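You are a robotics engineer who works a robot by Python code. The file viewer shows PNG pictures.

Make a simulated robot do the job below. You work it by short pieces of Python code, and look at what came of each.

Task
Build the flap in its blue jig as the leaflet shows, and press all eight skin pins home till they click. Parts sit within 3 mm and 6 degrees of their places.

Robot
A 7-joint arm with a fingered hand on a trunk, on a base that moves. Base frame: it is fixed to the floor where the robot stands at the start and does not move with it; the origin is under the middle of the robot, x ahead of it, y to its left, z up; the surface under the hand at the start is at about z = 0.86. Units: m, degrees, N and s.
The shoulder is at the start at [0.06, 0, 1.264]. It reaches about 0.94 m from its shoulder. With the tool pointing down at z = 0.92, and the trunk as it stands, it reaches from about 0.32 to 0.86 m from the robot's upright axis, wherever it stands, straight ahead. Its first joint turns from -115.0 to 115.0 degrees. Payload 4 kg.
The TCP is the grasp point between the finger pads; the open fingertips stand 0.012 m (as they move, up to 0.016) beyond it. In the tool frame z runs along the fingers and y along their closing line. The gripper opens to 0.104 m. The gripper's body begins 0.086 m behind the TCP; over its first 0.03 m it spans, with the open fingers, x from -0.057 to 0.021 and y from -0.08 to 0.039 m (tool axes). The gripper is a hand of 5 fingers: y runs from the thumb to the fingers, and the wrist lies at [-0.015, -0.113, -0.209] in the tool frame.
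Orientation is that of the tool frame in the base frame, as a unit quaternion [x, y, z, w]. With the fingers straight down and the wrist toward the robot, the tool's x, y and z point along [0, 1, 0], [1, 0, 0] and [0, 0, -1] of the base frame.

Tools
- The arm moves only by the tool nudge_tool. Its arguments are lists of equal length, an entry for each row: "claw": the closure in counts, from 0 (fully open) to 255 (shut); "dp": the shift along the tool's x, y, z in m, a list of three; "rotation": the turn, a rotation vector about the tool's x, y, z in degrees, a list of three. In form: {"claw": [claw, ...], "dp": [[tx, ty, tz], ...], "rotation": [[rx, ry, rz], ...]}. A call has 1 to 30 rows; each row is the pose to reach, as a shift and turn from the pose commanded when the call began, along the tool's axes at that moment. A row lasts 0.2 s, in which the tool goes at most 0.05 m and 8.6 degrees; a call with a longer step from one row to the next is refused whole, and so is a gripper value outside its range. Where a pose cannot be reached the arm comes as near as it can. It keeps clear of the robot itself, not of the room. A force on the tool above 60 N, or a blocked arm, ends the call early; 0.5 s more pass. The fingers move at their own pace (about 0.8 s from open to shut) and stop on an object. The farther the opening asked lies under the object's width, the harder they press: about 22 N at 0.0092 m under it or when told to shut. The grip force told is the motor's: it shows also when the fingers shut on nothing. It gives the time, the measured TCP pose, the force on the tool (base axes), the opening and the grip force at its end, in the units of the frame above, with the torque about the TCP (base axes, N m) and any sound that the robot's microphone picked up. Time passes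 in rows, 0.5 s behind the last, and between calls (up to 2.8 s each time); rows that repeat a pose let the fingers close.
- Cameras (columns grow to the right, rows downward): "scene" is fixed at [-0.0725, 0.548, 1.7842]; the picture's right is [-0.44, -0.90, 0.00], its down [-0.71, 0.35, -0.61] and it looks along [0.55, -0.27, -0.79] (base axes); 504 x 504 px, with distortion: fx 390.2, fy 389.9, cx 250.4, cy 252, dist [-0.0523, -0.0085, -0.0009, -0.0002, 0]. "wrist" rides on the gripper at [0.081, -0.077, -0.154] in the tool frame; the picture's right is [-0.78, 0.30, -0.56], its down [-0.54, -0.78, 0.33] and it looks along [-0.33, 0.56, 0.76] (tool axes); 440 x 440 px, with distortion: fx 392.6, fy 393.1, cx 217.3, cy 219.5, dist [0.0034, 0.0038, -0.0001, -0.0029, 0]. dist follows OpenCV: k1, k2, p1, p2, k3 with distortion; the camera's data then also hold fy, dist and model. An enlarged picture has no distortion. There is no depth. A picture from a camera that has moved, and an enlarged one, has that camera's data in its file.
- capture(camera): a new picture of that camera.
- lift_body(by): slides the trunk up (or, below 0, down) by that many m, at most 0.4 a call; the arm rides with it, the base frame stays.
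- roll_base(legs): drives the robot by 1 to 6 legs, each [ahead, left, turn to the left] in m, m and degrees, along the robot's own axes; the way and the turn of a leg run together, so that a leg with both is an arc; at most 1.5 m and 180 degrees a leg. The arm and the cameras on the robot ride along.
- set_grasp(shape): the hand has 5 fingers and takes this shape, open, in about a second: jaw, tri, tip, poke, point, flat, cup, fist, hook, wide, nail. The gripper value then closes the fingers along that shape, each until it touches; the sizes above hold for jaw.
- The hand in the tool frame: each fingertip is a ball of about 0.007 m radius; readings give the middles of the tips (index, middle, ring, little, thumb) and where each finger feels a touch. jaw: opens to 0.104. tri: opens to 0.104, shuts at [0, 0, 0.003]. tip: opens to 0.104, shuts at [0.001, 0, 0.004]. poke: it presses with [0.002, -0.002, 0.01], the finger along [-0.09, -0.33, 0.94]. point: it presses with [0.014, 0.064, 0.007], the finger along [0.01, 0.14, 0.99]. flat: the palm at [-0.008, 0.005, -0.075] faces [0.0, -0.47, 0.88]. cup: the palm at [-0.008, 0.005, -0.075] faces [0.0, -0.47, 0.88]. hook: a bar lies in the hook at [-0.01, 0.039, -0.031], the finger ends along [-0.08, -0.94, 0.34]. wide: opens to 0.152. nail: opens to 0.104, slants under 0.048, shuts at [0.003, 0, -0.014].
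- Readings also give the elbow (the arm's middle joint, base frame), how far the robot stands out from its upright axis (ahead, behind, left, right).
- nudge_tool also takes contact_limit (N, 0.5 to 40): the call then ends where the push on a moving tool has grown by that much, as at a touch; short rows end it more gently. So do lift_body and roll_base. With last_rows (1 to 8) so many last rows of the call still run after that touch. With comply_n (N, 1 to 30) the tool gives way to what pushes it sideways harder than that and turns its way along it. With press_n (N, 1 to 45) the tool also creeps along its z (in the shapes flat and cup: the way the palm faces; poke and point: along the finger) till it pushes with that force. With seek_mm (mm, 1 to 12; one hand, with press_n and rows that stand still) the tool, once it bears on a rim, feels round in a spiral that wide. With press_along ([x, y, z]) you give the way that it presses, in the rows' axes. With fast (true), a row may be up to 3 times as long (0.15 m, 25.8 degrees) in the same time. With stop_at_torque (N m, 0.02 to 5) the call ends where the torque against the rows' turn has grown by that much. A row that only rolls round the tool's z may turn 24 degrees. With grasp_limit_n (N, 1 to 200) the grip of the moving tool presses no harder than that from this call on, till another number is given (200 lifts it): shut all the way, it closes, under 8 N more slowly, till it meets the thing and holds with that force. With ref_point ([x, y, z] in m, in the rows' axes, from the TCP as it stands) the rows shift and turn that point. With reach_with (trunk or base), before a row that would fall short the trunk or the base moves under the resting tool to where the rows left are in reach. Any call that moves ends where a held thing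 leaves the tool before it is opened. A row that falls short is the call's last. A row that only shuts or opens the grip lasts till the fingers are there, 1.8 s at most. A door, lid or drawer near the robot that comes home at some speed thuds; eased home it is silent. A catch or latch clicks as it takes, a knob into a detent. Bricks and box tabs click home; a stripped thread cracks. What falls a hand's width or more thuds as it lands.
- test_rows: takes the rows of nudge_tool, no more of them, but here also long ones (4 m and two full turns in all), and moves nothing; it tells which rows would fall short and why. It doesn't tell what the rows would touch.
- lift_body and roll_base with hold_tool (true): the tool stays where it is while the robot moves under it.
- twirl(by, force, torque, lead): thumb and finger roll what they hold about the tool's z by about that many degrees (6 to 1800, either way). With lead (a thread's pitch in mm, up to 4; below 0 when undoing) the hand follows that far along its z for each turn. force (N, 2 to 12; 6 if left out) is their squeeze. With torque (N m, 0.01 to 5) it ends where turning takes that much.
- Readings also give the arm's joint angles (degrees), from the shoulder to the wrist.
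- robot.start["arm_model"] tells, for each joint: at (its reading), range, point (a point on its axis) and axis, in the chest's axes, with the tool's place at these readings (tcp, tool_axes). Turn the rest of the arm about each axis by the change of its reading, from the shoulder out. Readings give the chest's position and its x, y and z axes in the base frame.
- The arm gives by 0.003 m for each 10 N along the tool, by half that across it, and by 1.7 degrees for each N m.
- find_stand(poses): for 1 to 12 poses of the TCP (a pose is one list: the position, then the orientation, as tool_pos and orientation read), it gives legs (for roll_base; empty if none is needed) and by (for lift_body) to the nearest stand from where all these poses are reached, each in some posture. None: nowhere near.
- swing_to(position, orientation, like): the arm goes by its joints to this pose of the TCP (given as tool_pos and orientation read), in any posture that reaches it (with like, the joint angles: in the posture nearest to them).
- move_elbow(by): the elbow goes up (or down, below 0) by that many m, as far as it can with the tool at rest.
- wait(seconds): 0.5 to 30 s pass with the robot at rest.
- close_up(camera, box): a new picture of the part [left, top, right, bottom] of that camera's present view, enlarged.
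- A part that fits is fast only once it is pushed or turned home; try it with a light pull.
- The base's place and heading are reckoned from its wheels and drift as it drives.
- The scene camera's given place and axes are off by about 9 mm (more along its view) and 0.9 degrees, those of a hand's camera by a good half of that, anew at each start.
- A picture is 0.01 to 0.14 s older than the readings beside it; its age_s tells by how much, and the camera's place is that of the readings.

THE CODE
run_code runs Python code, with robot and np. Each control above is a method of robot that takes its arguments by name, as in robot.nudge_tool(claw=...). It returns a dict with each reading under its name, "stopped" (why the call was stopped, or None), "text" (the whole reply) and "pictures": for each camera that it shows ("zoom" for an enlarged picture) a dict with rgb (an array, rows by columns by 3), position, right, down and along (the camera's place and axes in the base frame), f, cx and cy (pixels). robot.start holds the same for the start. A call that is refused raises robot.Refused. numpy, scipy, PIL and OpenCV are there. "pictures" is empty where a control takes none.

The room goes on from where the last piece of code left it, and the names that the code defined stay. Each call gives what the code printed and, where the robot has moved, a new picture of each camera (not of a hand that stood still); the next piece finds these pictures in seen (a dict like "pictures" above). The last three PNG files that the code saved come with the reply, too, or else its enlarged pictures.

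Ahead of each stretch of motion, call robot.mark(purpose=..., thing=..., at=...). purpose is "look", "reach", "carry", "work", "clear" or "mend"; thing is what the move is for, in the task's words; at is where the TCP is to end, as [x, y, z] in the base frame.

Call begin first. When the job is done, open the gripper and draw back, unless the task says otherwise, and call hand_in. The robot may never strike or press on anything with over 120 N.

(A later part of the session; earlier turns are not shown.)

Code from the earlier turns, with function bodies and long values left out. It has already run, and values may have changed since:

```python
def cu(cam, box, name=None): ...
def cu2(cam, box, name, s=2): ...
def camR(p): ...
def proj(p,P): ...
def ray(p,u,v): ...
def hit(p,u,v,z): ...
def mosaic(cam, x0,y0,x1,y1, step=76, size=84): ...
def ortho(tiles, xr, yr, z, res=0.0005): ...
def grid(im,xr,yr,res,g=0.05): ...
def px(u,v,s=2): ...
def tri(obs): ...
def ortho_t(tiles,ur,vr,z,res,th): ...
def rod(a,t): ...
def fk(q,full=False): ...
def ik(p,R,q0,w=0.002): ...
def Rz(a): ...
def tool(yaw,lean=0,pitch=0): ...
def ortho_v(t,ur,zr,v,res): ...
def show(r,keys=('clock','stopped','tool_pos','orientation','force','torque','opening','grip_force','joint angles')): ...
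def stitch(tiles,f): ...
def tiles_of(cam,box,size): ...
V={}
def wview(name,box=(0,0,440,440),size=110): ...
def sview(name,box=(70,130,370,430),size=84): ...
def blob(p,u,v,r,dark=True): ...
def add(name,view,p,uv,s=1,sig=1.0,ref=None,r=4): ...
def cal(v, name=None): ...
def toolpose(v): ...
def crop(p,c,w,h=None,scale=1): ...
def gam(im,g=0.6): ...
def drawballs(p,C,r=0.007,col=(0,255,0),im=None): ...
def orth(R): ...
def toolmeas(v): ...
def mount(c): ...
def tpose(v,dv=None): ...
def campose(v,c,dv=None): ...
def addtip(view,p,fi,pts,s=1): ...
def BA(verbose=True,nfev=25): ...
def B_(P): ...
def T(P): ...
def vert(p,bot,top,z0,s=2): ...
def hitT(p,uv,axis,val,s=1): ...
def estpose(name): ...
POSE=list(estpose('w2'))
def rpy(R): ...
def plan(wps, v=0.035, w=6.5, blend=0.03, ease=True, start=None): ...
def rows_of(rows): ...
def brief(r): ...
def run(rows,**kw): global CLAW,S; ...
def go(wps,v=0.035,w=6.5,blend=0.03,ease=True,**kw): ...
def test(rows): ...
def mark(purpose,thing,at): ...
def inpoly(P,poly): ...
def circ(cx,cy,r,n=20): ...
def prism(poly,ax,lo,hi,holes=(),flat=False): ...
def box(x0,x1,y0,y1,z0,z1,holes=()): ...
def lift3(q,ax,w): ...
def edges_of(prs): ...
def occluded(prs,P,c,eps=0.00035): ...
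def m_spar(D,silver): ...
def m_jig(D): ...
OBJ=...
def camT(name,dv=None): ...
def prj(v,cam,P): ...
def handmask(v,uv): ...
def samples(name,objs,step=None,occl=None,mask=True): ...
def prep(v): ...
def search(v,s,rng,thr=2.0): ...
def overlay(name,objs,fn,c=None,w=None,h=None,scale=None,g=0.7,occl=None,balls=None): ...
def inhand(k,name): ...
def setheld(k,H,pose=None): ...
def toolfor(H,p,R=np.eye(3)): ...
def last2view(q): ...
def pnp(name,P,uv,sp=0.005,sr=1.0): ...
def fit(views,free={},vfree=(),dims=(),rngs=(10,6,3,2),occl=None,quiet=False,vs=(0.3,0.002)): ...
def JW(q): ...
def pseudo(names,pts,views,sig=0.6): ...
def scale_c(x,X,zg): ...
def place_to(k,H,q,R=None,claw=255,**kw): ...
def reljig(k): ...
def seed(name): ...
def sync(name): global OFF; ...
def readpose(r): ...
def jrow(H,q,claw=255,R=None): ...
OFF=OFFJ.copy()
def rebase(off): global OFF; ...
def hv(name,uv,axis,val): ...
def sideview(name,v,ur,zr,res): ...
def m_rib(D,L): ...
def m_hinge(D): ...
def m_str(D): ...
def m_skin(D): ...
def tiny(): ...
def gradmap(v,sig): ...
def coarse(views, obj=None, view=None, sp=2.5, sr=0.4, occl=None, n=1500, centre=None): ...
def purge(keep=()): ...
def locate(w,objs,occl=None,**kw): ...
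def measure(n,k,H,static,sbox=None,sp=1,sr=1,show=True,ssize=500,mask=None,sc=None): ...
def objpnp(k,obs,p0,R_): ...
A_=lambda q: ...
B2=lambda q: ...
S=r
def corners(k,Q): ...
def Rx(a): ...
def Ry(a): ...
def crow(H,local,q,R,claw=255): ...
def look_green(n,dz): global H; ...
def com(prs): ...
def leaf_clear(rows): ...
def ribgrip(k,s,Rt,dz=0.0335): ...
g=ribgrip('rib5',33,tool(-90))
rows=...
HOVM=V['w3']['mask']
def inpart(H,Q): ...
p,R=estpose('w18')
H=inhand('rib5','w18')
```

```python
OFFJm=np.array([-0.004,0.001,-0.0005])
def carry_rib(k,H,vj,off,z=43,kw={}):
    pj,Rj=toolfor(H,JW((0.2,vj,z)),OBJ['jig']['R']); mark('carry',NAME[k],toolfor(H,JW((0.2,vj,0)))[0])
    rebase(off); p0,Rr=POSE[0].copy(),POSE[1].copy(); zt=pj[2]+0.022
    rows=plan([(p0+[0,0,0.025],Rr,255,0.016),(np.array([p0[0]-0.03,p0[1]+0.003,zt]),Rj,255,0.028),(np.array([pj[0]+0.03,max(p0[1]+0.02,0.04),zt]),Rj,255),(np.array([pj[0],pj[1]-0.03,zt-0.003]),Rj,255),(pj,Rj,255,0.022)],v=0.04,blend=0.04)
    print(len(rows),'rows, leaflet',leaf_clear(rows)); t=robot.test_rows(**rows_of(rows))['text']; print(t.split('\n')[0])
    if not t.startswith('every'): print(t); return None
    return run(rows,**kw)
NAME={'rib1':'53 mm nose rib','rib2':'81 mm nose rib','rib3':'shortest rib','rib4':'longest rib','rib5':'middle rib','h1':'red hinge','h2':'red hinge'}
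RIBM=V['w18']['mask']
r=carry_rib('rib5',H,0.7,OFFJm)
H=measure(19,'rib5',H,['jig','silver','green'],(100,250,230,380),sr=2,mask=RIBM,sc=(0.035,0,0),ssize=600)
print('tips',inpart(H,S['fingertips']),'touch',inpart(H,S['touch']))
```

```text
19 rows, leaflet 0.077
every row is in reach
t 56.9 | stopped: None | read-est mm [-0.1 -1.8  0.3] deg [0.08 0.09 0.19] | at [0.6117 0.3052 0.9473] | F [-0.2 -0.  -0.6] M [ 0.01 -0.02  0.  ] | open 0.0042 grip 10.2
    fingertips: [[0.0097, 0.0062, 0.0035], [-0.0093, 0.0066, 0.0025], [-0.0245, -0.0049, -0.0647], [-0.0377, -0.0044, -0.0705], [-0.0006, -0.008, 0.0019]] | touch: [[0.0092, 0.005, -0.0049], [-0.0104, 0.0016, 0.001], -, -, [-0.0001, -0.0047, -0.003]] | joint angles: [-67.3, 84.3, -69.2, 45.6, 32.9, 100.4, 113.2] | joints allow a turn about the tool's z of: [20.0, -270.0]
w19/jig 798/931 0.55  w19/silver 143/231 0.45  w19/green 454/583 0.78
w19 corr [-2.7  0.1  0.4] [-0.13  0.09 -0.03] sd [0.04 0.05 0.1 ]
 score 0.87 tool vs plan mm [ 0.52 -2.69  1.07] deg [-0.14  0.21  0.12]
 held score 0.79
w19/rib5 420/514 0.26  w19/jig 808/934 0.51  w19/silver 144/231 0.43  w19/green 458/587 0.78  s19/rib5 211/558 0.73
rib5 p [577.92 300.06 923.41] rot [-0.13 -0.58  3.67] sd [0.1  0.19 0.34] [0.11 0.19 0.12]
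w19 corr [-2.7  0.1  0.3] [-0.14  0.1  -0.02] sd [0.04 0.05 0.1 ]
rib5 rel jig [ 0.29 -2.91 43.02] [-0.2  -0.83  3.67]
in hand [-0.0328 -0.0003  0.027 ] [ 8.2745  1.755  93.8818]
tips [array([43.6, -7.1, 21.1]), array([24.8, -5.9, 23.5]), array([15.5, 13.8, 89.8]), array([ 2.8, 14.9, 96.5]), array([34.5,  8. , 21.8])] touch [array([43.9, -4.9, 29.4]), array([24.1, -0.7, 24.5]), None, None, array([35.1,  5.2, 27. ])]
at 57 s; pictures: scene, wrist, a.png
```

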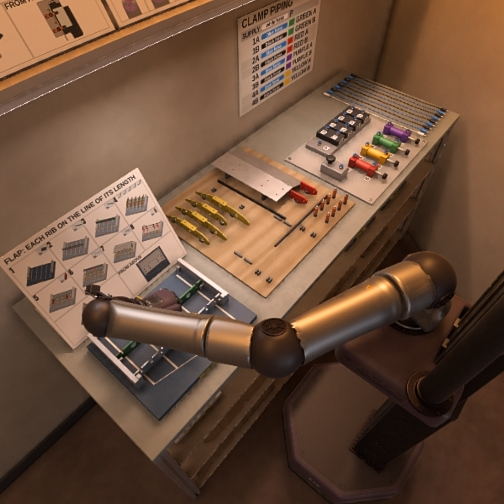

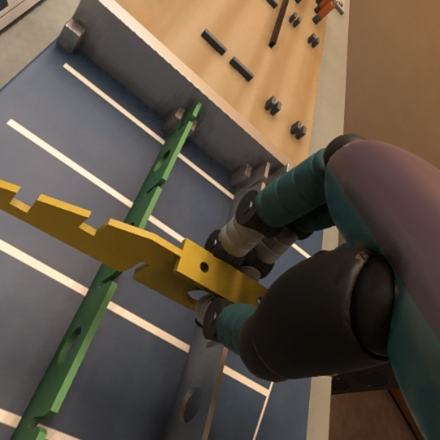

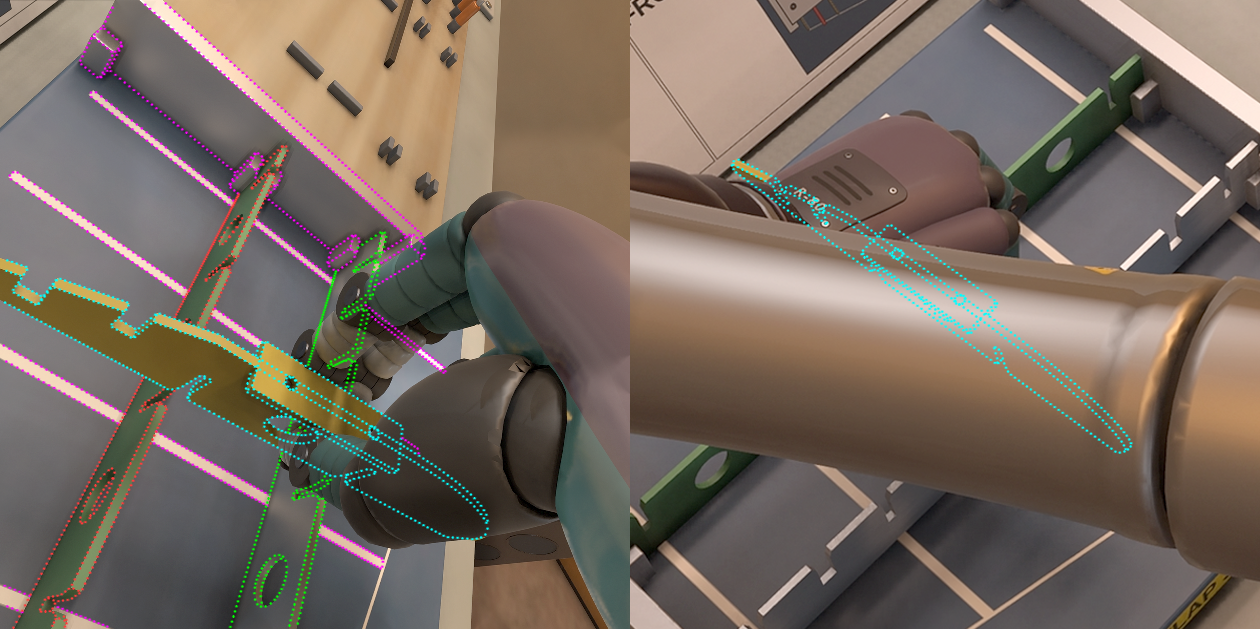

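```python
fit({'w19':['rib5','jig','silver','green'],'s16':['green','silver']},free={'rib5':(1,1),'green':(0.5,0.3),'silver':(0.5,0.3)},vfree=['w19'],rngs=(4,3,2),occl=['jig']); sync('w19'); H=inhand('rib5','w19'); reljig('green'); reljig('silver'); reljig('rib5')
r=place_to('rib5',H,(0.2,0.7,38),v=0.005,w=2.5)
H=measure(20,'rib5',H,['jig','silver','green'],None,sr=1,mask=RIBM,show=False)
```

```text
w19/rib5 422/515 0.26  w19/jig 819/935 0.46  w19/silver 141/231 0.32  w19/green 572/587 0.17  s16/green 275/327 0.29  s16/silver 394/411 0.16
rib5 p [577.94 300.08 923.47] rot [-0.12 -0.64  3.72] sd [0.18 0.21 0.4 ] [0.13 0.21 0.13]
green p [647.72 303.86 879.74] rot [0.11 0.4  0.06] sd [0.1  0.11 0.2 ] [0.08 0.09 0.04]
silver p [577.32 303.82 879.96] rot [ 0.13 -0.26  0.05] sd [0.12 0.12 0.19] [0.09 0.18 0.04]
w19 corr [-2.8  0.1  0.4] [-0.12  0.08  0.01] sd [0.15 0.1  0.25]
green rel jig [70.27  0.84 -0.36] [0.06 0.16 0.06]
silver rel jig [-0.12  0.81 -0.44] [ 0.07 -0.5   0.05]
rib5 rel jig [ 0.31 -2.89 43.08] [-0.19 -0.89  3.72]
t 58.0 | stopped: None | read-est mm [ 0.1 -0.   0.3] deg [ 0.26  0.22 -0.19] | at [0.6126 0.3038 0.9428] | F [ 0.2 -0.4 -0.3] M [0.   0.01 0.03] | open 0.0036 grip 10.0
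    fingertips: [[0.0096, 0.0046, 0.0029], [-0.0093, 0.0066, 0.0025], [-0.0245, -0.0049, -0.0647], [-0.0377, -0.0044, -0.0705], [-0.0006, -0.008, 0.0019]] | touch: [[0.0081, 0.0041, -0.0046], [-0.0099, 0.0001, 0.002], -, -, [-0.0002, -0.0054, -0.0036]] | joint angles: [-64.2, 85.2, -68.1, 41.1, 34.3, 104.3, 116.7] | joints allow a turn about the tool's z of: [10.0, -270.0]
w20/jig 793/956 0.49  w20/silver 154/254 0.40  w20/green 581/608 0.21
w20 corr [-2.8  0.9  0.5] [-0.07  0.04 -0.02] sd [0.04 0.05 0.09]
 score 0.87 tool vs plan mm [0.1  0.45 0.15] deg [ 0.11  0.26 -0.17]
 held score 0.83
w20/rib5 413/498 0.30  w20/jig 789/956 0.49  w20/silver 156/253 0.39  w20/green 596/615 0.21
rib5 p [578.03 303.47 919.  ] rot [0.31 0.75 1.93] sd [0.11 0.21 0.38] [0.11 0.22 0.13]
w20 corr [-2.8  0.9  0.5] [-0.06  0.04 -0.02] sd [0.04 0.05 0.09]
rib5 rel jig [ 0.41  0.5  38.6 ] [0.25 0.5  1.93]
in hand [-0.0325  0.0005  0.0268] [ 8.2757  1.8628 96.0131]
at 58 s; pictures: scene, wrist, a.png
```

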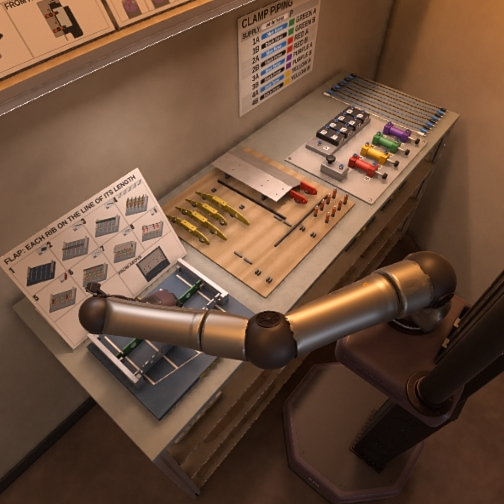

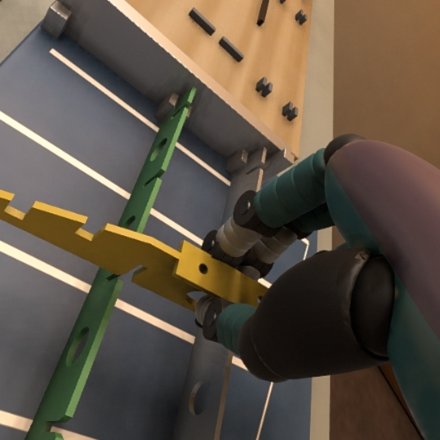

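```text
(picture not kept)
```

```python
def insert_rib(H,vj,zs,yaw=0,u=0.2,**kw):
    rows=[crow(H,(35,0,0),(35+u,vj,z),Rz(yaw)) for z in zs]; t=robot.test_rows(**rows_of(rows))['text']
    if not t.startswith('every'): print(t); return
    return run(rows,**kw)
r=insert_rib(H,0.8,[37.5,35,31,26,21,17,13,8,3,0,-1.5],yaw=-0.6,contact_limit=6)
H=measure(21,'rib5',H,['jig','silver','green'],None,sr=2,mask=RIBM)
```

```text
t 60.5 | stopped: stopped in row 10: the force on the tool changed by as much as was asked; the commanded pose now lies on the row's line, as far along as the tool got | read-est mm [0. 0. 0.] deg [0. 0. 0.] | at [0.6135 0.3031 0.9158] | F [-1.  -0.3 -0.2] M [ 0.01 -0.    0.  ] | open 0.0044 grip 10.4
    fingertips: [[0.0096, 0.0046, 0.0029], [-0.0086, 0.0057, 0.002], [-0.0245, -0.0049, -0.0647], [-0.0377, -0.0044, -0.0705], [0.0004, -0.0098, 0.002]] | touch: [[0.0086, -0.0018, 0.0028], [-0.0089, -0.0004, 0.0015], -, -, [0.0013, -0.0031, 0.0007]] | joint angles: [-63.1, 87.5, -66.5, 39.5, 35.2, 103.7, 120.7] | joints allow a turn about the tool's z of: [20.0, -280.0] | stopped in row 10: the force on the tool changed by as much as was asked; the commanded pose now lies on the row's line, as far along as the tool got
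w21/jig 644/867 0.35  w21/silver 94/242 0.40  w21/green 433/685 0.46
w21 corr [-3.1  1.1  0.2] [-0.19 -0.05 -0.01] sd [0.04 0.06 0.12]
 score 0.79 tool vs plan mm [-1.23  0.46 -0.46] deg [-0.21 -0.08 -0.07]
 held score 0.77
w21/rib5 370/485 0.35  w21/jig 644/867 0.34  w21/silver 92/237 0.37  w21/green 436/691 0.46
rib5 p [577.85 304.26 895.94] rot [-1.9   4.34 -2.36] sd [0.12 0.39 0.72] [0.13 0.37 0.2 ]
w21 corr [-3.1  1.   0.1] [-0.2  -0.05 -0.01] sd [0.04 0.06 0.12]
rib5 rel jig [ 0.33  1.26 15.54] [-1.95  4.09 -2.37]
in hand [-0.0329  0.0008  0.0218] [ 3.1838  3.5678 94.2394]
at 61 s; pictures: scene, wrist, a.png
```

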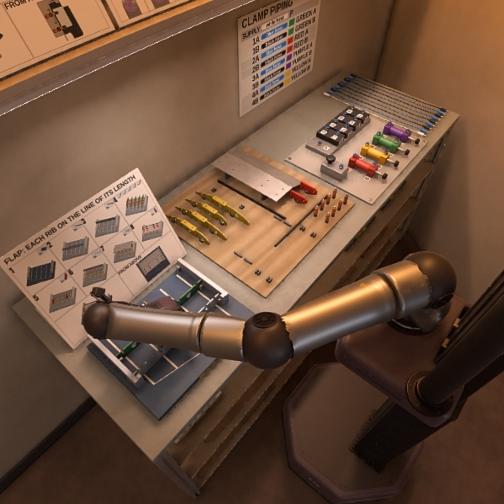

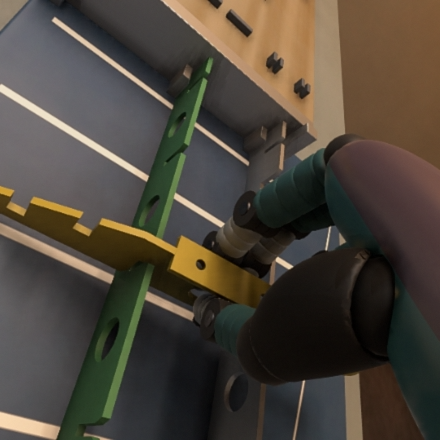

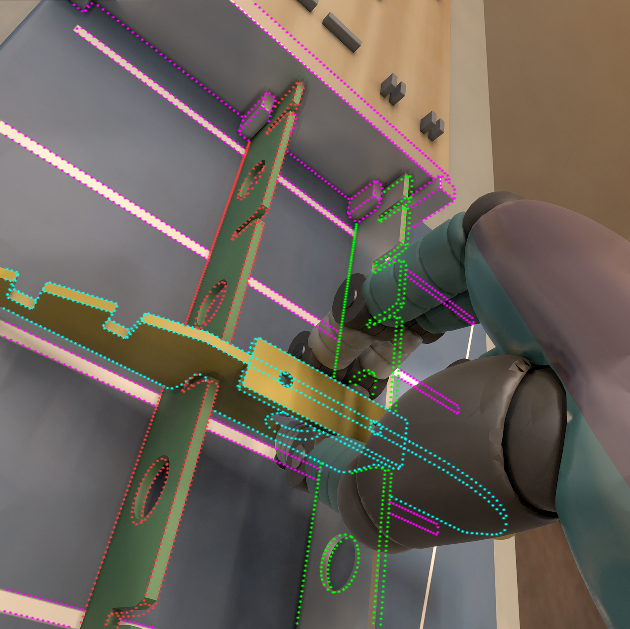

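```python
fit({'w21':['rib5','jig','silver','green']},free={'rib5':(1,1),'green':((0.3,1,0.5),(0.3,1,0.2)),'silver':((0.3,1,0.5),(0.3,1,0.2))},vfree=['w21'],rngs=(8,5,3,2),occl=['jig']); sync('w21'); H=inhand('rib5','w21'); reljig('green'); reljig('silver'); reljig('rib5')
print(corners('rib5',[(0,0,0),(0,0,18),(70,0,0),(70,0,18)]),'tips',inpart(H,S['fingertips']))
overlay('w21',['rib5','green'],'a.png',(560,1080),600,500,1.7,g=0.5)
```

```text
w21/rib5 385/484 0.29  w21/jig 675/871 0.39  w21/silver 130/234 0.30  w21/green 669/689 0.14
rib5 p [577.58 304.76 896.85] rot [-2.05  5.14 -2.8 ] sd [0.21 0.19 0.35] [0.12 0.17 0.11]
green p [647.45 302.4  879.52] rot [ 0.04  0.87 -0.01] sd [0.18 0.13 0.26] [0.12 0.09 0.07]
silver p [577.36 303.18 879.87] rot [ 0.05 -1.39 -0.07] sd [0.22 0.23 0.31] [0.14 0.23 0.12]
w21 corr [-3.2  0.9 -0.2] [-0.31  0.04 -0.07] sd [0.17 0.14 0.16]
green rel jig [70.   -0.61 -0.57] [-0.01  0.63 -0.01]
silver rel jig [-0.08  0.16 -0.53] [-0.01 -1.64 -0.06]
rib5 rel jig [ 0.06  1.76 16.45] [-2.1   4.89 -2.8 ]
[array([ 0.06,  1.76, 16.45]), array([ 1.61,  2.38, 34.37]), array([69.72, -1.77, 10.55]), array([71.27, -1.15, 28.47])] tips [array([42.2, -5.9, 18.7]), array([23.9, -5.7, 19.3]), array([ 7.8, 10.9, 84.8]), array([-5.4, 11.7, 90.3]), array([34. ,  9.2, 18.4])]
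at 61 s; pictures: a.png
```

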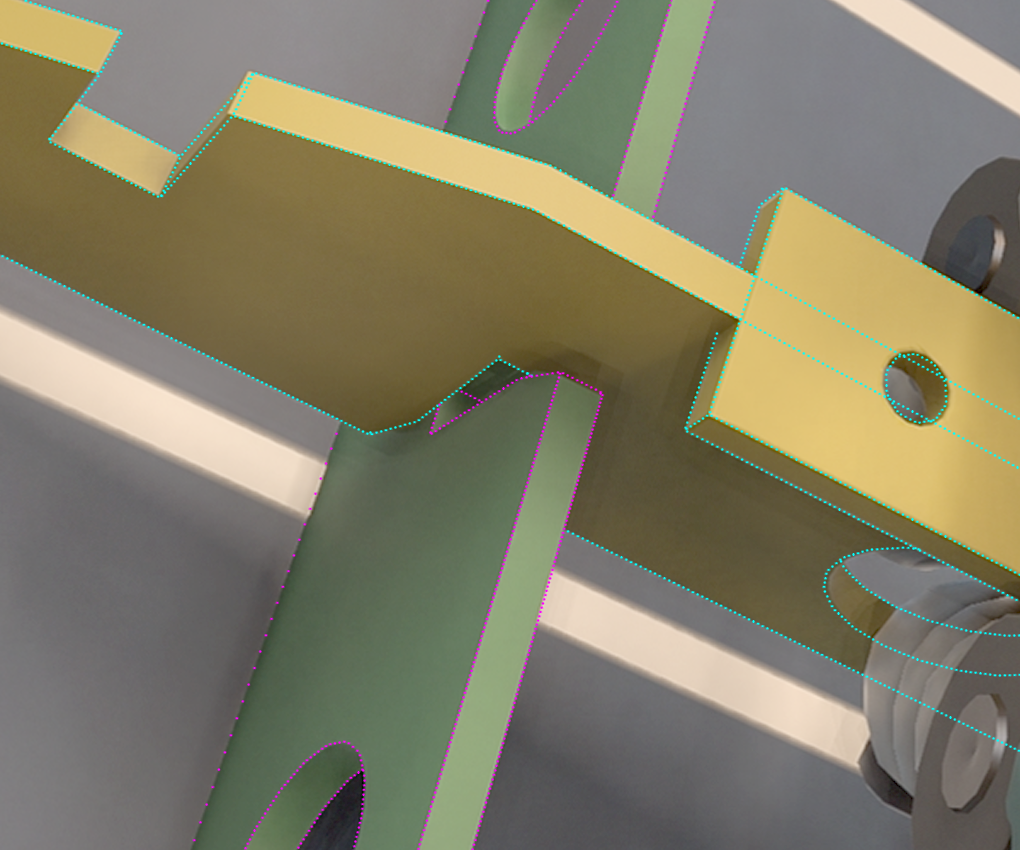

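```python
mark('clear',NAME['rib5'],POSE[0]+[0,0,0.003])
r=run([(POSE[0]+[0,0,0.002],POSE[1],180)])
def settle(n,k,vj,static,mask,z0=0,spars=True,show=True):
    w='w%d'%n; wview(w); V[w]['mask']=mask
    OBJ[k]['p']=JW((0.2,vj,z0)); OBJ[k]['R']=OBJ['jig']['R'].copy()
    locate(w,['jig']+[s for s in static if s!='jig'],occl=[k],sp=1.5)
    print(' score',coarse({w:[k]},obj=k,sp=(0.3,0.5,4),sr=(0.5,2,0.5),occl=static,centre=JW((35,vj,18))))
    fr={k:(1,1)}
    if spars: fr.update({'green':((0.3,1,0.3),(0.2,1,0.2)),'silver':((0.3,1,0.3),(0.2,1,0.2))})
    fit({w:[k]+static},free=fr,vfree=[w],rngs=(6,4,3,2),occl=static,quiet=True); sync(w)
    for kk in fr: reljig(kk)
    if show: overlay(w,[k]+static,'a.png',scale=0.4)
    else: tiny()
    purge()
settle(22,'rib5',0.3,['jig','silver','green'],HOVM,z0=3)
```

```text
t 61.4 | stopped: None | read-est mm [-1.3  0.2  1.2] deg [ 0.26 -0.24  0.03] | at [0.6122 0.3034 0.9169] | F [-0.1  0.3  0.2] M [0.02 0.   0.  ] | open 0.0216 grip 0.1
    fingertips: [[0.0097, 0.0155, 0.003], [-0.0087, 0.0169, 0.0024], [-0.0249, -0.0049, -0.0647], [-0.0366, -0.0052, -0.0689], [-0.0002, -0.0209, 0.0033]] | joint angles: [-63.3, 87.2, -66.5, 39.7, 35.1, 103.9, 120.7] | joints allow a turn about the tool's z of: [20.0, -280.0]
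w22/jig 658/805 0.39  w22/silver 108/179 0.64  w22/green 657/687 0.27
w22 corr [-2.8  0.4  0.1] [-0.25  0.08 -0.02] sd [0.04 0.06 0.12]
 score 0.85 tool vs plan mm [-1.16  0.76  1.02] deg [ 0.01 -0.06 -0.03]
 score 0.56
rib5 rel jig [ 0.44 -0.1  10.97] [-1.68  2.21 -1.26]
green rel jig [69.97 -0.49 -0.55] [-0.05  0.72  0.05]
silver rel jig [-0.17  0.27 -0.5 ] [ 0.04 -1.46 -0.04]
at 61 s; pictures: scene, wrist, a.png
```

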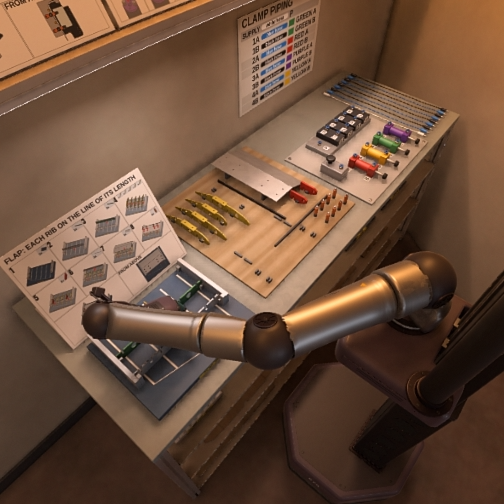

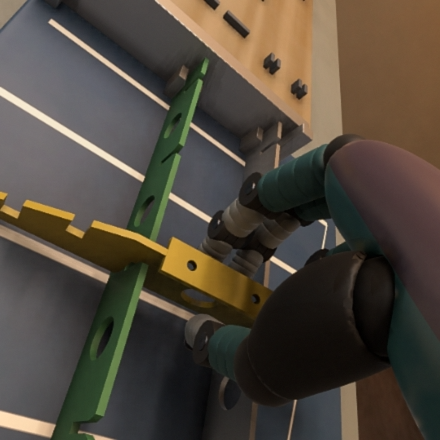

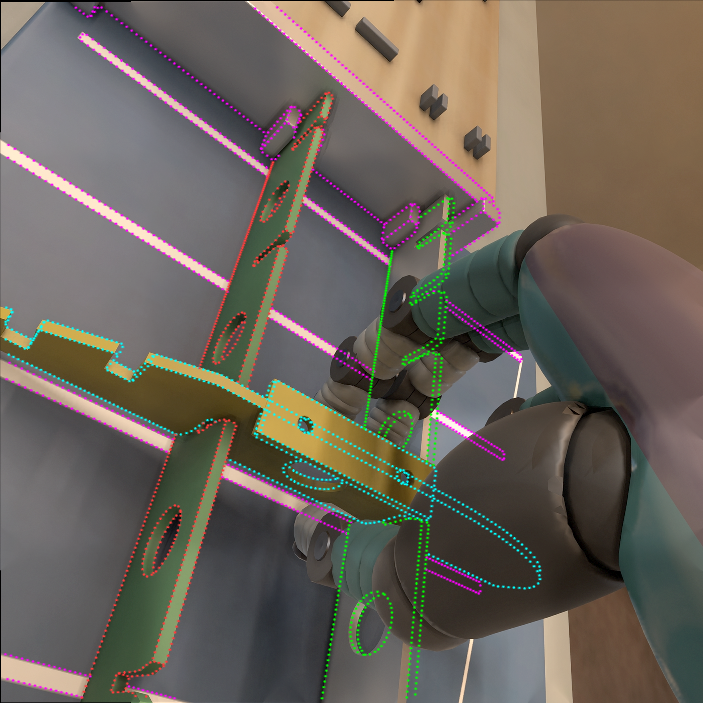

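```python
p0=POSE[0].copy(); mark('clear',NAME['rib5'],p0+[0,0,0.025])
r=go([(p0+[0,0,0.025],POSE[1],180)],v=0.012)
settle(23,'rib5',0.0,['jig','silver','green'],HOVM,z0=3)
```

```text
t 62.9 | stopped: None | read-est mm [ 0.8  0.1 -0.5] deg [ 0.2  -0.2   0.04] | at [0.6111 0.3042 0.9431] | F [0.7 0.6 0. ] M [-0.03  0.   -0.01] | open 0.0317 grip 0.0
    fingertips: [[0.0078, 0.0221, 0.0035], [-0.0094, 0.0215, 0.0031], [-0.0247, -0.0066, -0.0549], [-0.036, -0.0084, -0.0614], [0.0001, -0.0232, 0.0032]] | joint angles: [-63.7, 84.9, -66.9, 40.6, 33.8, 105.2, 119.4] | joints allow a turn about the tool's z of: [10.0, -280.0]
w23/jig 661/829 0.35  w23/silver 149/276 0.41  w23/green 635/657 0.12
w23 corr [-3.   0.3  0.7] [-0.25  0.15 -0.05] sd [0.05 0.05 0.11]
 score 0.84 tool vs plan mm [ 0.31 -0.65 -0.35] deg [-0.03  0.04 -0.02]
 score 0.54
rib5 rel jig [1.16 0.83 9.79] [-0.43  1.07 -1.28]
green rel jig [69.77 -0.61 -0.6 ] [-0.04  0.78 -0.04]
silver rel jig [-0.3   0.19 -0.43] [ 0.01 -1.41 -0.08]
at 63 s; pictures: scene, wrist, a.png
```

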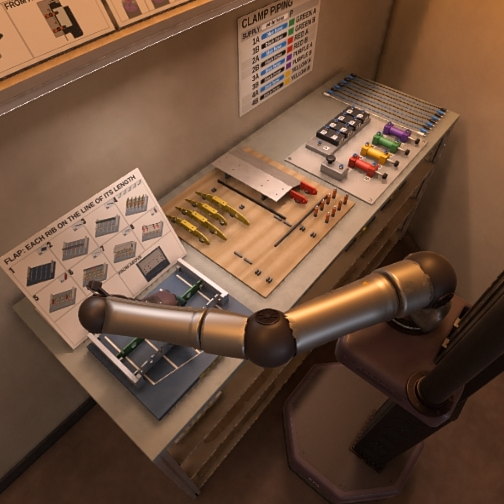

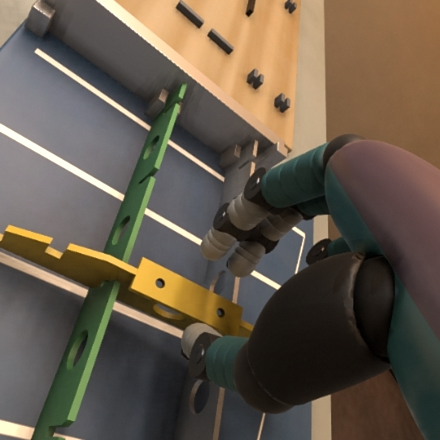

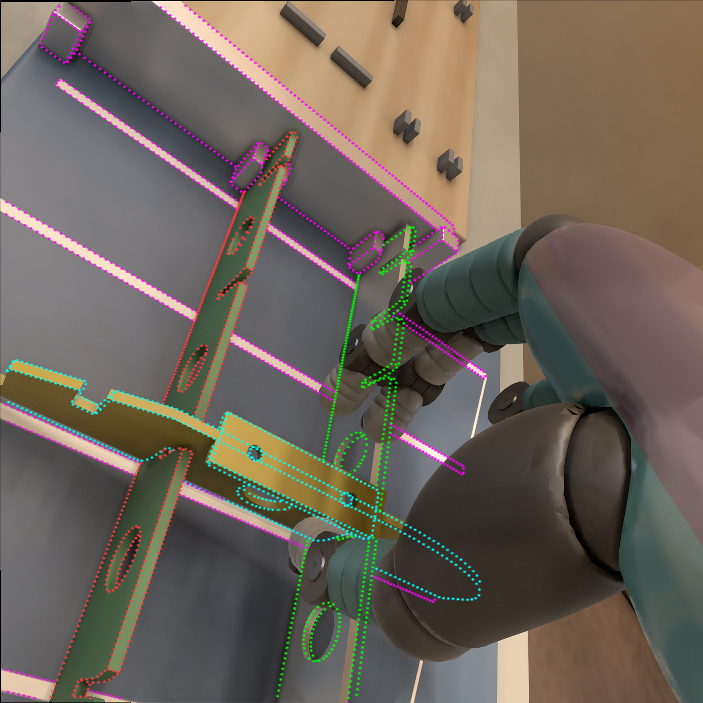

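```python
def press_rows(q,Rt,z0,z1,step=0.004,claw=255):
    # q: jig point (u,v) in mm; z0,z1: height of the tips' underside over the jig, mm
    return [(JW((q[0],q[1],z))+[0,0,0.0105],Rt,claw) for z in np.linspace(z0,z1,int(np.ceil(abs(z0-z1)/1000/step))+1)]
Rp=tool(-90,lean=0); Rp=Ry(4)@Rp
mark('work',NAME['rib5'],JW((32,0,46)))
rows=plan([(JW((32,0,53))+[0,0,0.0105],Rp,255)],v=0.01,w=3.5); test(rows+press_rows((32,0),Rp,50,33))
r=run(rows+rows[-1:])
r=run(press_rows((32,0),Rp,50,33),contact_limit=12)
settle(24,'rib5',0.0,['jig','silver','green'],RIBM,z0=2)
```

```text
every row is in reach
fingertips at the last pose, as now bent (base frame): [[0.44, 0.52, 0.919], [0.425, 0.512, 0.921], [0.401, 0.533, 0.98], [0.391, 0.529, 0.987], [0.414, 0.557, 0.921]]
t 64.6 | stopped: None | read-est mm [-0.1 -1.  -0.2] deg [ 0.14 -0.27  0.09] | at [0.6097 0.303  0.9438] | F [-0.1 -0.9  0.7] M [-0.01 -0.03  0.02] | open 0.0 grip 5.7
    fingertips: [[0.0095, 0.004, 0.0048], [-0.0089, 0.005, 0.0054], [-0.0247, -0.0066, -0.0549], [-0.037, -0.0078, -0.0621], [0.0001, -0.0069, 0.0033]] | touch: [-, [-0.0057, 0.0027, 0.0105], -, -, -] | joint angles: [-68.4, 80.8, -66.2, 52.4, 34.6, 94.0, 111.2] | joints allow a turn about the tool's z of: [40.0, -300.0]
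t 66.0 | stopped: stopped in row 4: the force on the tool changed by as much as was asked; the commanded pose now lies on the row's line, as far along as the tool got | read-est mm [0. 0. 0.] deg [0. 0. 0.] | at [0.6103 0.3008 0.9427] | F [-1.1 -2.1  1.1] M [ 0.02  0.04 -0.02] | open 0.0 grip 10.0
    fingertips: [[0.0076, 0.0027, 0.0041], [-0.0092, 0.0057, 0.004], [-0.0251, -0.0064, -0.0633], [-0.0365, -0.0069, -0.0701], [-0.0014, -0.0026, 0.0009]] | touch: [-, [-0.0054, 0.0025, 0.007], -, -, -] | joint angles: [-68.2, 80.8, -65.9, 52.1, 34.3, 94.0, 111.4] | joints allow a turn about the tool's z of: [50.0, -300.0] | stopped in row 4: the force on the tool changed by as much as was asked; the commanded pose now lies on the row's line, as far along as the tool got
w24/jig 725/874 0.65  w24/silver 149/307 0.89  w24/green 561/685 0.37
w24 corr [-2.2  1.3  0.1] [-0.29  0.3  -0.09] sd [0.05 0.04 0.11]
 score 0.82 tool vs plan mm [ 0.48  1.27 -1.1 ] deg [-0.34  0.29 -0.14]
 score 0.6
rib5 rel jig [0.85 0.18 2.36] [-1.2   0.03 -1.42]
green rel jig [69.87  0.63 -0.8 ] [-0.01  0.44  0.  ]
silver rel jig [-0.23 -0.3  -0.46] [ 0.01 -1.1  -0.08]
at 66 s; pictures: scene, wrist, a.png
```

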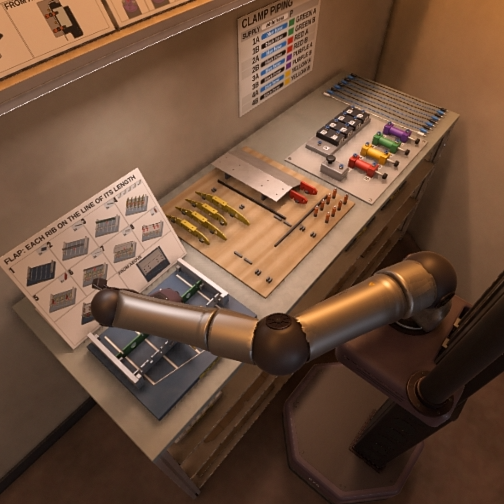

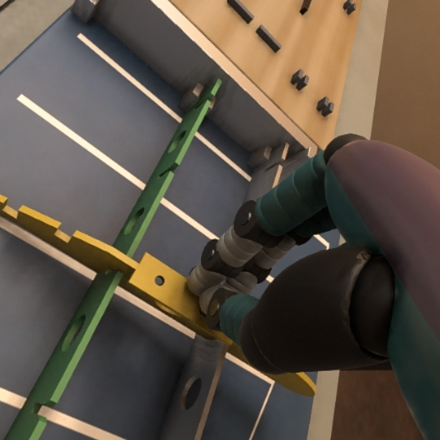

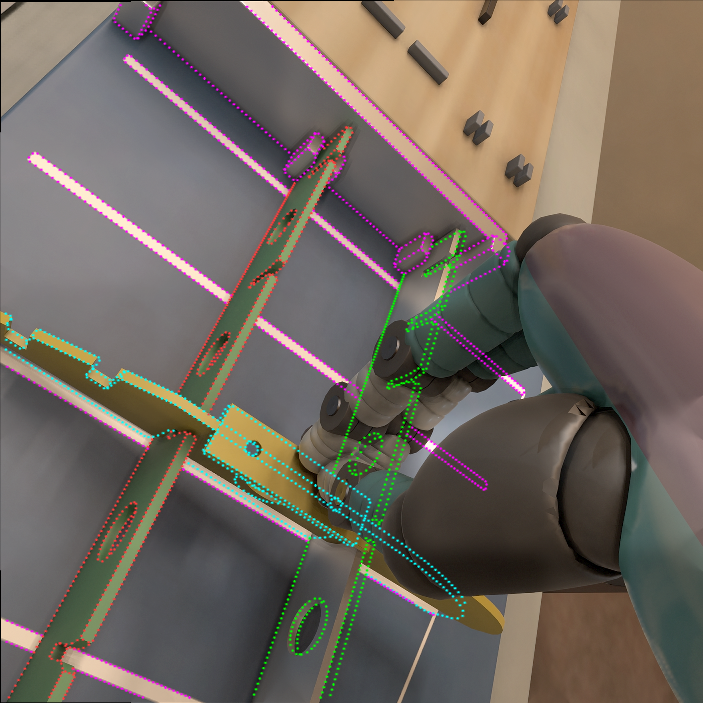

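```python
V['w24']['mask']=[[(1758,660),(1480,540),(1370,520),(1000,780),(800,1000),(740,1130),(790,1260),(900,1330),(1000,1440),(1080,1490),(1560,1480),(1700,1758),(1758,1758)]]
res=[]
for z0,pt in [(2,0),(10,2),(16,5),(17,8),(17,12)]:
    OBJ['rib5']['p']=JW((0.2,0.2,z0)); OBJ['rib5']['R']=OBJ['jig']['R']@Ry(pt)
    sc=coarse({'w24':['rib5']},obj='rib5',sp=(1,0.7,2),sr=(0.7,1,0.7),occl=['green','silver'],centre=JW((35,0,25)))
    fit({'w24':['rib5']},free={'rib5':(1,1)},rngs=(5,3,2),occl=['green','silver']); print(sc); reljig('rib5'); res.append((sc,OBJ['rib5']['p'].copy(),OBJ['rib5']['R'].copy()))
b=max(res,key=lambda x:x[0]); OBJ['rib5']['p'],OBJ['rib5']['R']=b[1],b[2]
overlay('w24',['rib5','green','silver'],'a.png',(650,1200),1300,850,1.1,g=0.5)
```

```text
w24/rib5 251/498 0.62
rib5 p [578.28 303.26 883.3 ] rot [-1.16  0.48 -1.42] sd [0.16 0.23 0.63] [0.16 0.32 0.12]
0.65
rib5 rel jig [0.82 0.25 2.9 ] [-1.21  0.23 -1.42]
w24/rib5 294/508 0.54
rib5 p [578.26 304.08 887.17] rot [-1.9   1.88 -1.67] sd [0.18 0.25 0.67] [0.15 0.35 0.14]
0.63
rib5 rel jig [0.78 1.07 6.77] [-1.95  1.63 -1.67]
w24/rib5 408/528 0.21
rib5 p [577.51 305.03 894.19] rot [-4.24  5.24 -2.38] sd [0.11 0.23 0.62] [0.08 0.27 0.1 ]
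0.64
rib5 rel jig [-0.    2.03 13.78] [-4.29  4.99 -2.39]
w24/rib5 166/518 0.96
rib5 p [576.91 306.07 896.02] rot [ 0.63  6.86 -0.85] sd [0.21 0.19 0.43] [0.2  0.26 0.13]
0.42
rib5 rel jig [-0.61  3.07 15.62] [ 0.57  6.61 -0.85]
w24/rib5 143/515 0.99
rib5 p [578.17 304.81 895.96] rot [ 0.84 10.12 -1.38] sd [0.28 0.25 0.61] [0.23 0.39 0.19]
0.37
rib5 rel jig [ 0.66  1.8  15.56] [ 0.78  9.88 -1.38]
at 66 s; pictures: a.png
```

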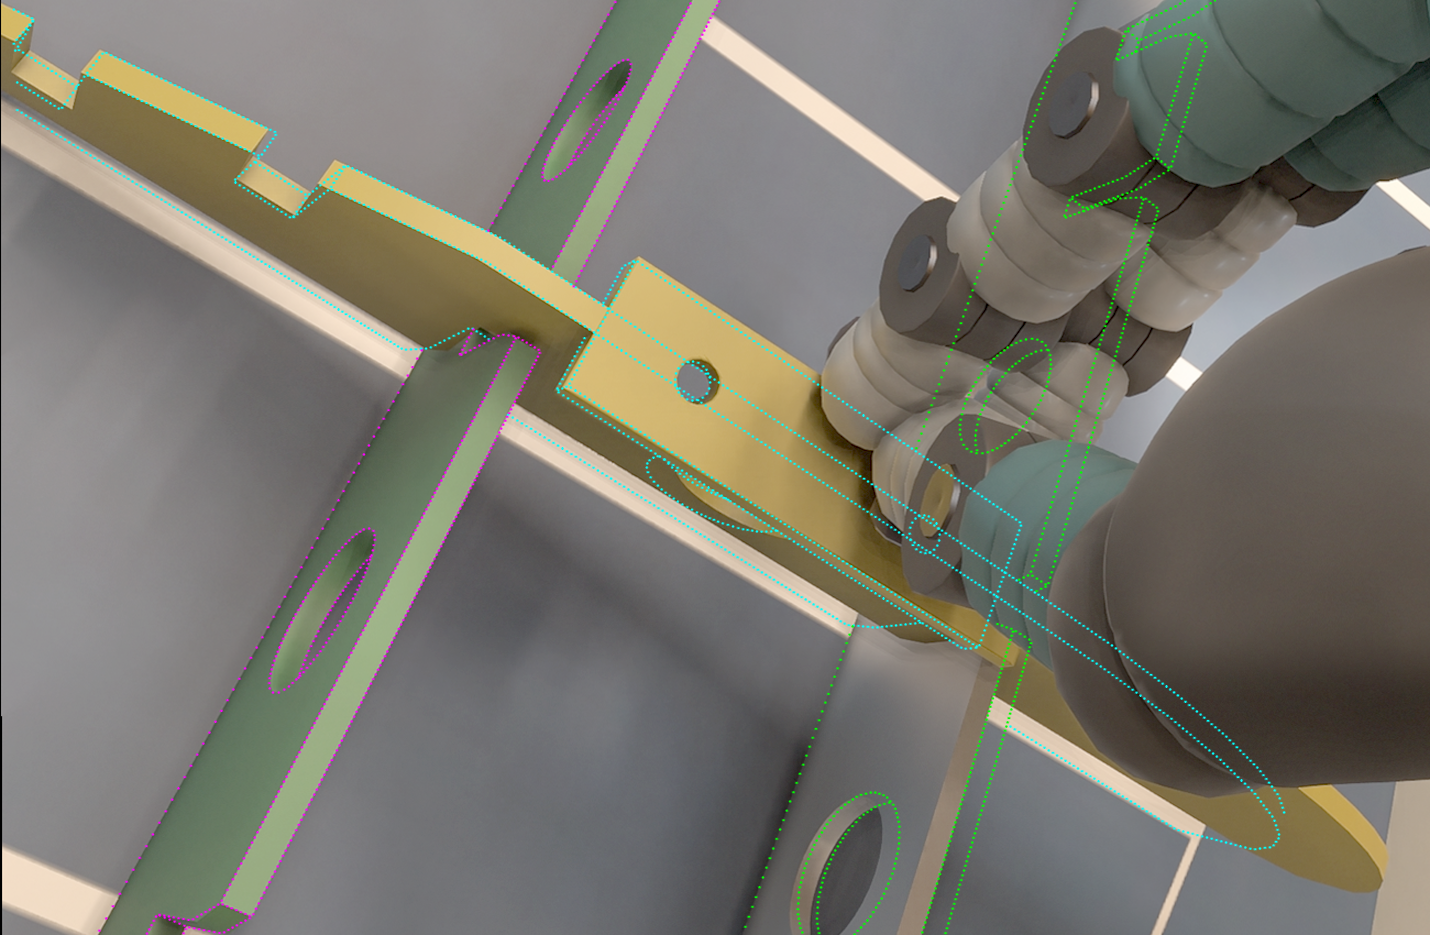

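```python
OBJ['rib5']['p'],OBJ['rib5']['R']=res[2][1].copy(),res[2][2].copy()
print(coarse({'w24':['silver']},obj='silver',sp=(0.7,1.5,1),sr=(0.5,1.5,0.3),occl=['rib5','green','jig']))
sview('s24',(76,240,270,420)); V['s24']['mask']=[]
fit({'w24':['rib5','jig','silver','green']},free={'rib5':(1,1),'green':((0.5,1,1),(0.5,1,0.3)),'silver':((0.5,1,1),(0.5,1,0.3))},vfree=['w24'],rngs=(5,3,2),occl=['jig']); sync('w24')
for k in ['green','silver','rib5']: reljig(k)
print(corners('rib5',[(-3.3,0,0),(-1.9,0,5),(1.9,0,5),(3.3,0,0),(68.1,0,5),(71.9,0,5),(68.1,0,18)]),corners('silver',[(-1.5,0,17.8),(1.5,0,17.8)]),corners('green',[(-1.5,0,17.8),(1.5,0,17.8)]))
overlay('w24',['rib5','green','silver'],'a.png',(650,1280),1300,950,1.0,g=0.5); overlay('s24',['silver','green'],'b.png',(0.6,0.3,0.9),950,750,1.1,occl=['jig'])
```

```text
0.81
w24/rib5 417/530 0.24  w24/jig 794/949 0.46  w24/silver 250/257 0.18  w24/green 668/683 0.11
rib5 p [577.53 305.34 895.  ] rot [-4.29  5.66 -2.52] sd [0.18 0.21 0.56] [0.1  0.26 0.1 ]
green p [647.32 303.52 878.91] rot [-0.09  0.68  0.01] sd [0.15 0.13 0.35] [0.16 0.1  0.07]
silver p [576.9  303.51 879.36] rot [-0.03  4.05 -0.04] sd [0.3  0.23 0.51] [0.2  0.17 0.13]
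w24 corr [-2.2  1.3 -0.2] [-0.38  0.15 -0.05] sd [0.17 0.11 0.15]
green rel jig [69.88  0.51 -1.19] [-0.14  0.43  0.01]
silver rel jig [-0.54  0.49 -1.04] [-0.08  3.8  -0.04]
rib5 rel jig [ 0.02  2.33 14.6 ] [-4.34  5.41 -2.53]
[array([-3.26,  2.49, 14.91]), array([-1.39,  2.79, 19.74]), array([ 2.39,  2.61, 19.39]), array([ 3.3 ,  2.18, 14.3 ]), array([68.23, -0.55, 13.27]), array([72.01, -0.73, 12.92]), array([69.47,  0.41, 26.17])] [array([-0.85,  0.52, 16.82]), array([ 2.14,  0.52, 16.62])] [array([68.51,  0.55, 16.62]), array([71.51,  0.55, 16.6 ])]
at 66 s; pictures: a.png, b.png
```

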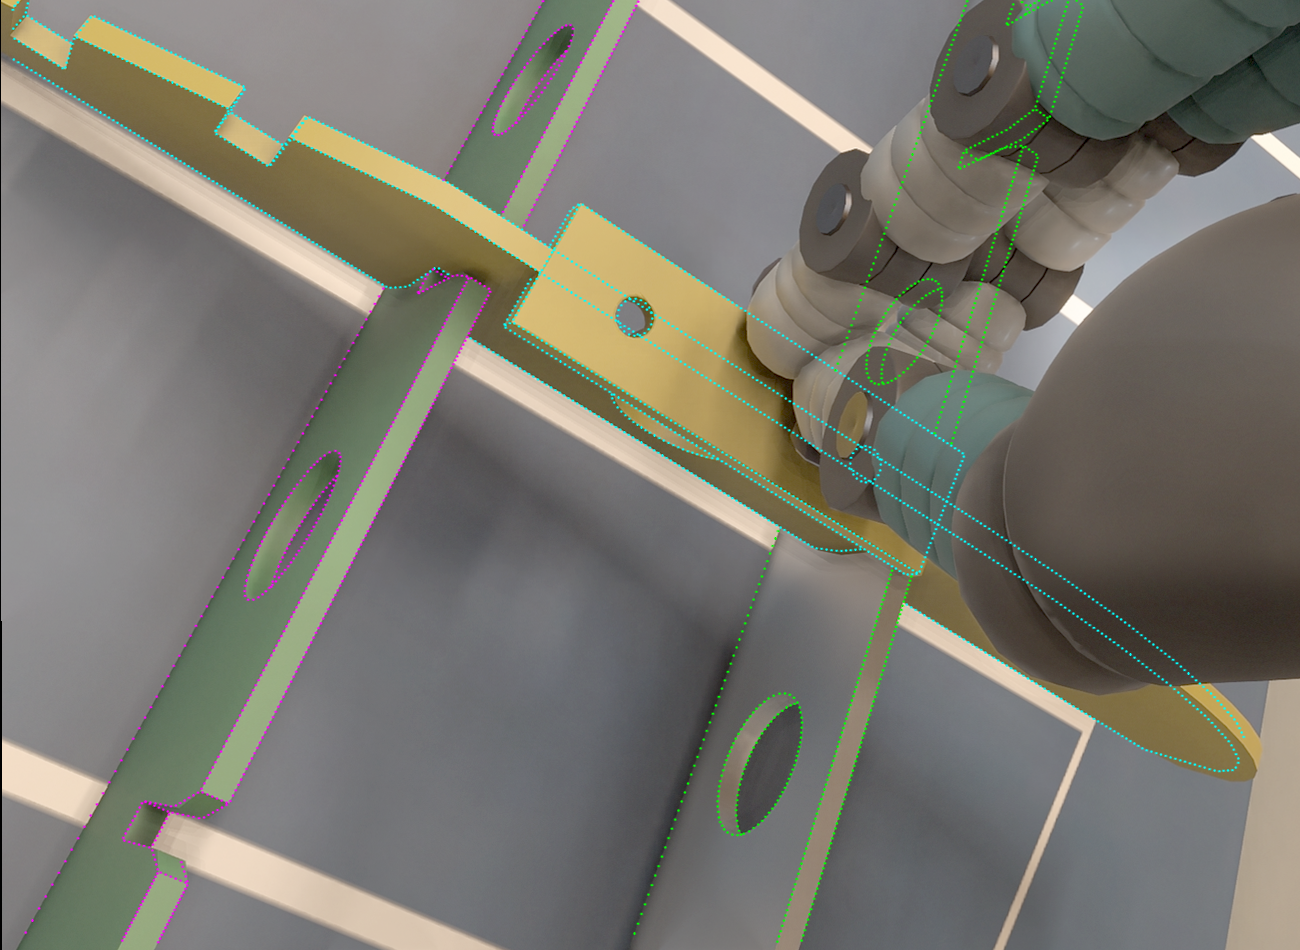

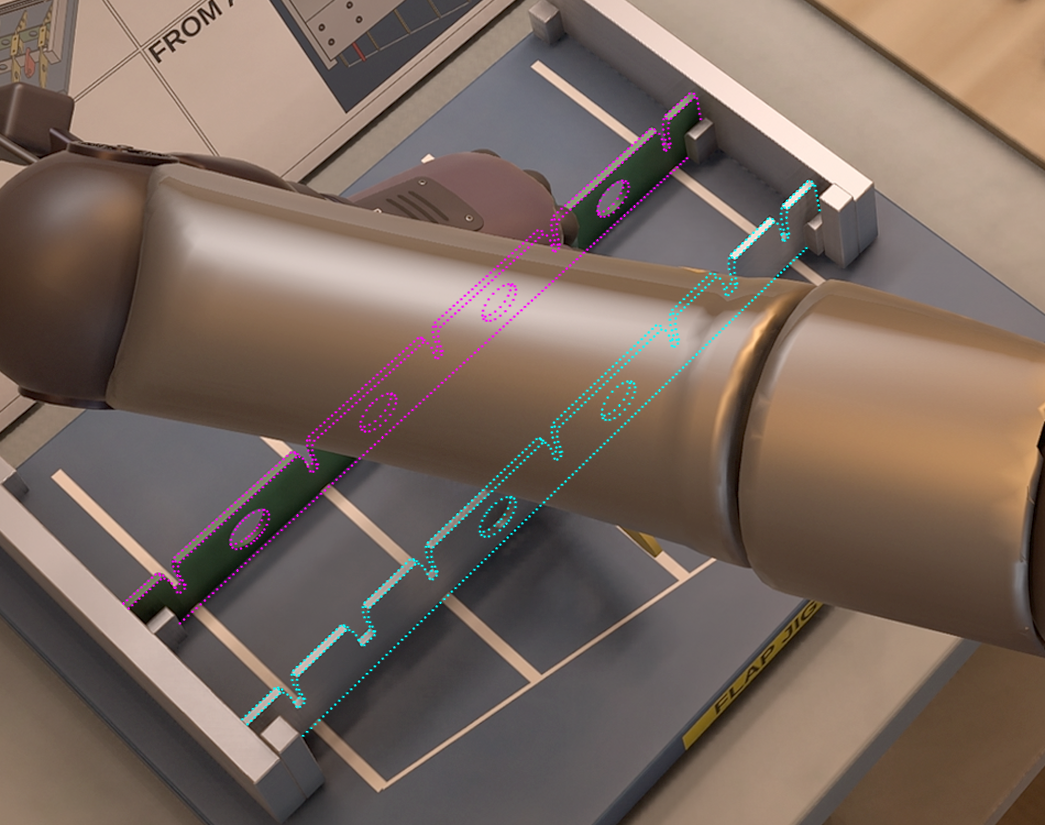

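```python
def down_t(): return (POSE[1].T@np.array([0,0,-1.])).tolist()
mark('mend',NAME['rib5'],POSE[0]+[0,-0.003,-0.012])
p0=POSE[0].copy()
rows=[(p0+np.array([-0.001*min(i,3),-d/1000,0]),POSE[1],255) for i,d in enumerate([0,0,0.8,1.6,2.4,3.2,3.8,3.8,3.8,3.4,3,3,3,3])]
r=run(rows,press_n=5,press_along=down_t())
def settle(n,k,vj,static,mask,starts=((0,0),(7,2),(15,5)),spars=True,show=True,u0=0.2,cen=35):
    w='w%d'%n; wview(w); V[w]['mask']=mask
    OBJ[k]['p']=JW((u0,vj,starts[0][0])); OBJ[k]['R']=OBJ['jig']['R'].copy()
    locate(w,static,occl=[k],sp=1.5)
    if spars:
        for s_ in('green','silver'): coarse({w:[s_]},obj=s_,sp=(0.3,0.8,0.3),sr=(0.1,2,0.1),occl=static+[k],n=500)
    best=None
    for z0,pt in starts:
        OBJ[k]['p']=JW((u0,vj,z0)); OBJ[k]['R']=OBJ['jig']['R']@Ry(pt)
        coarse({w:[k]},obj=k,sp=(0.7,0.7,2),sr=(1.5,1,0.8),occl=static,centre=JW((cen,vj,25)),n=800)
        fit({w:[k]},free={k:(1,1)},rngs=(5,3,2),occl=static,quiet=True)
        s_=samples(w,[k],occl=static)[k]; off,wt=search(V[w],s_,2,1.2); sc=((abs(off)<0.8)*(wt>0)).mean()
        if best is None or sc>best[0]: best=(sc,OBJ[k]['p'].copy(),OBJ[k]['R'].copy())
        print('  start',z0,round(float(sc),2),corners(k,[(0,0,0)]))
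    OBJ[k]['p'],OBJ[k]['R']=best[1:]
    fr={k:(1,1)}
    if spars: fr.update({'green':((0.3,1,0.3),(0.2,1,0.2)),'silver':((0.3,1,0.3),(0.2,1,0.2))})
    fit({w:[k]+static},free=fr,vfree=[w],rngs=(4,3,2),occl=static,quiet=True); sync(w)
    for kk in fr: reljig(kk)
    if show: overlay(w,[k]+static,'a.png',(750,1150),1500,1200,0.6)
    else: tiny()
    purge()
SHUTM=V['w24']['mask']
settle(25,'rib5',0.3,['jig','silver','green'],SHUTM)
```

```text
t 68.9 | stopped: None | read-est mm [0. 0. 0.] deg [0. 0. 0.] | at [0.6073 0.3014 0.9421] | F [0.3 0.9 5.1] M [ 0.03 -0.05 -0.04] | open 0.0 grip 10.3
    mean force: [0.9, 0.74, 6.03] | fingertips: [[0.0076, 0.0027, 0.0041], [-0.0091, 0.0036, 0.0032], [-0.0254, -0.0054, -0.0661], [-0.0372, -0.0055, -0.0706], [-0.0004, -0.0029, 0.0007]] | touch: [-, -, -, -, [0.0017, -0.0032, 0.0061]] | joint angles: [-69.1, 80.4, -65.8, 53.9, 34.2, 93.0, 111.2] | joints allow a turn about the tool's z of: [50.0, -310.0]
w25/jig 790/913 0.50  w25/silver 260/277 0.23  w25/green 660/682 0.10
w25 corr [-2.7  0.5 -0.4] [-0.32  0.14 -0.07] sd [0.04 0.04 0.07]
 score 0.92 tool vs plan mm [-0.28 -0.66 -0.55] deg [-0.3   0.19 -0.09]
  start 0 0.5 [array([ 1.48, -1.79,  2.91])]
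  start 7 0.58 [array([ 0.79, -0.04,  7.67])]
  start 15 0.73 [array([ 0.09,  2.43, 14.48])]
rib5 rel jig [ 0.02  2.67 15.19] [-3.83  5.58 -2.59]
green rel jig [69.84  0.48 -1.19] [-0.15  0.42  0.02]
silver rel jig [-0.53  0.51 -0.98] [-0.08  3.78 -0.03]
at 69 s; pictures: scene, wrist, a.png
```

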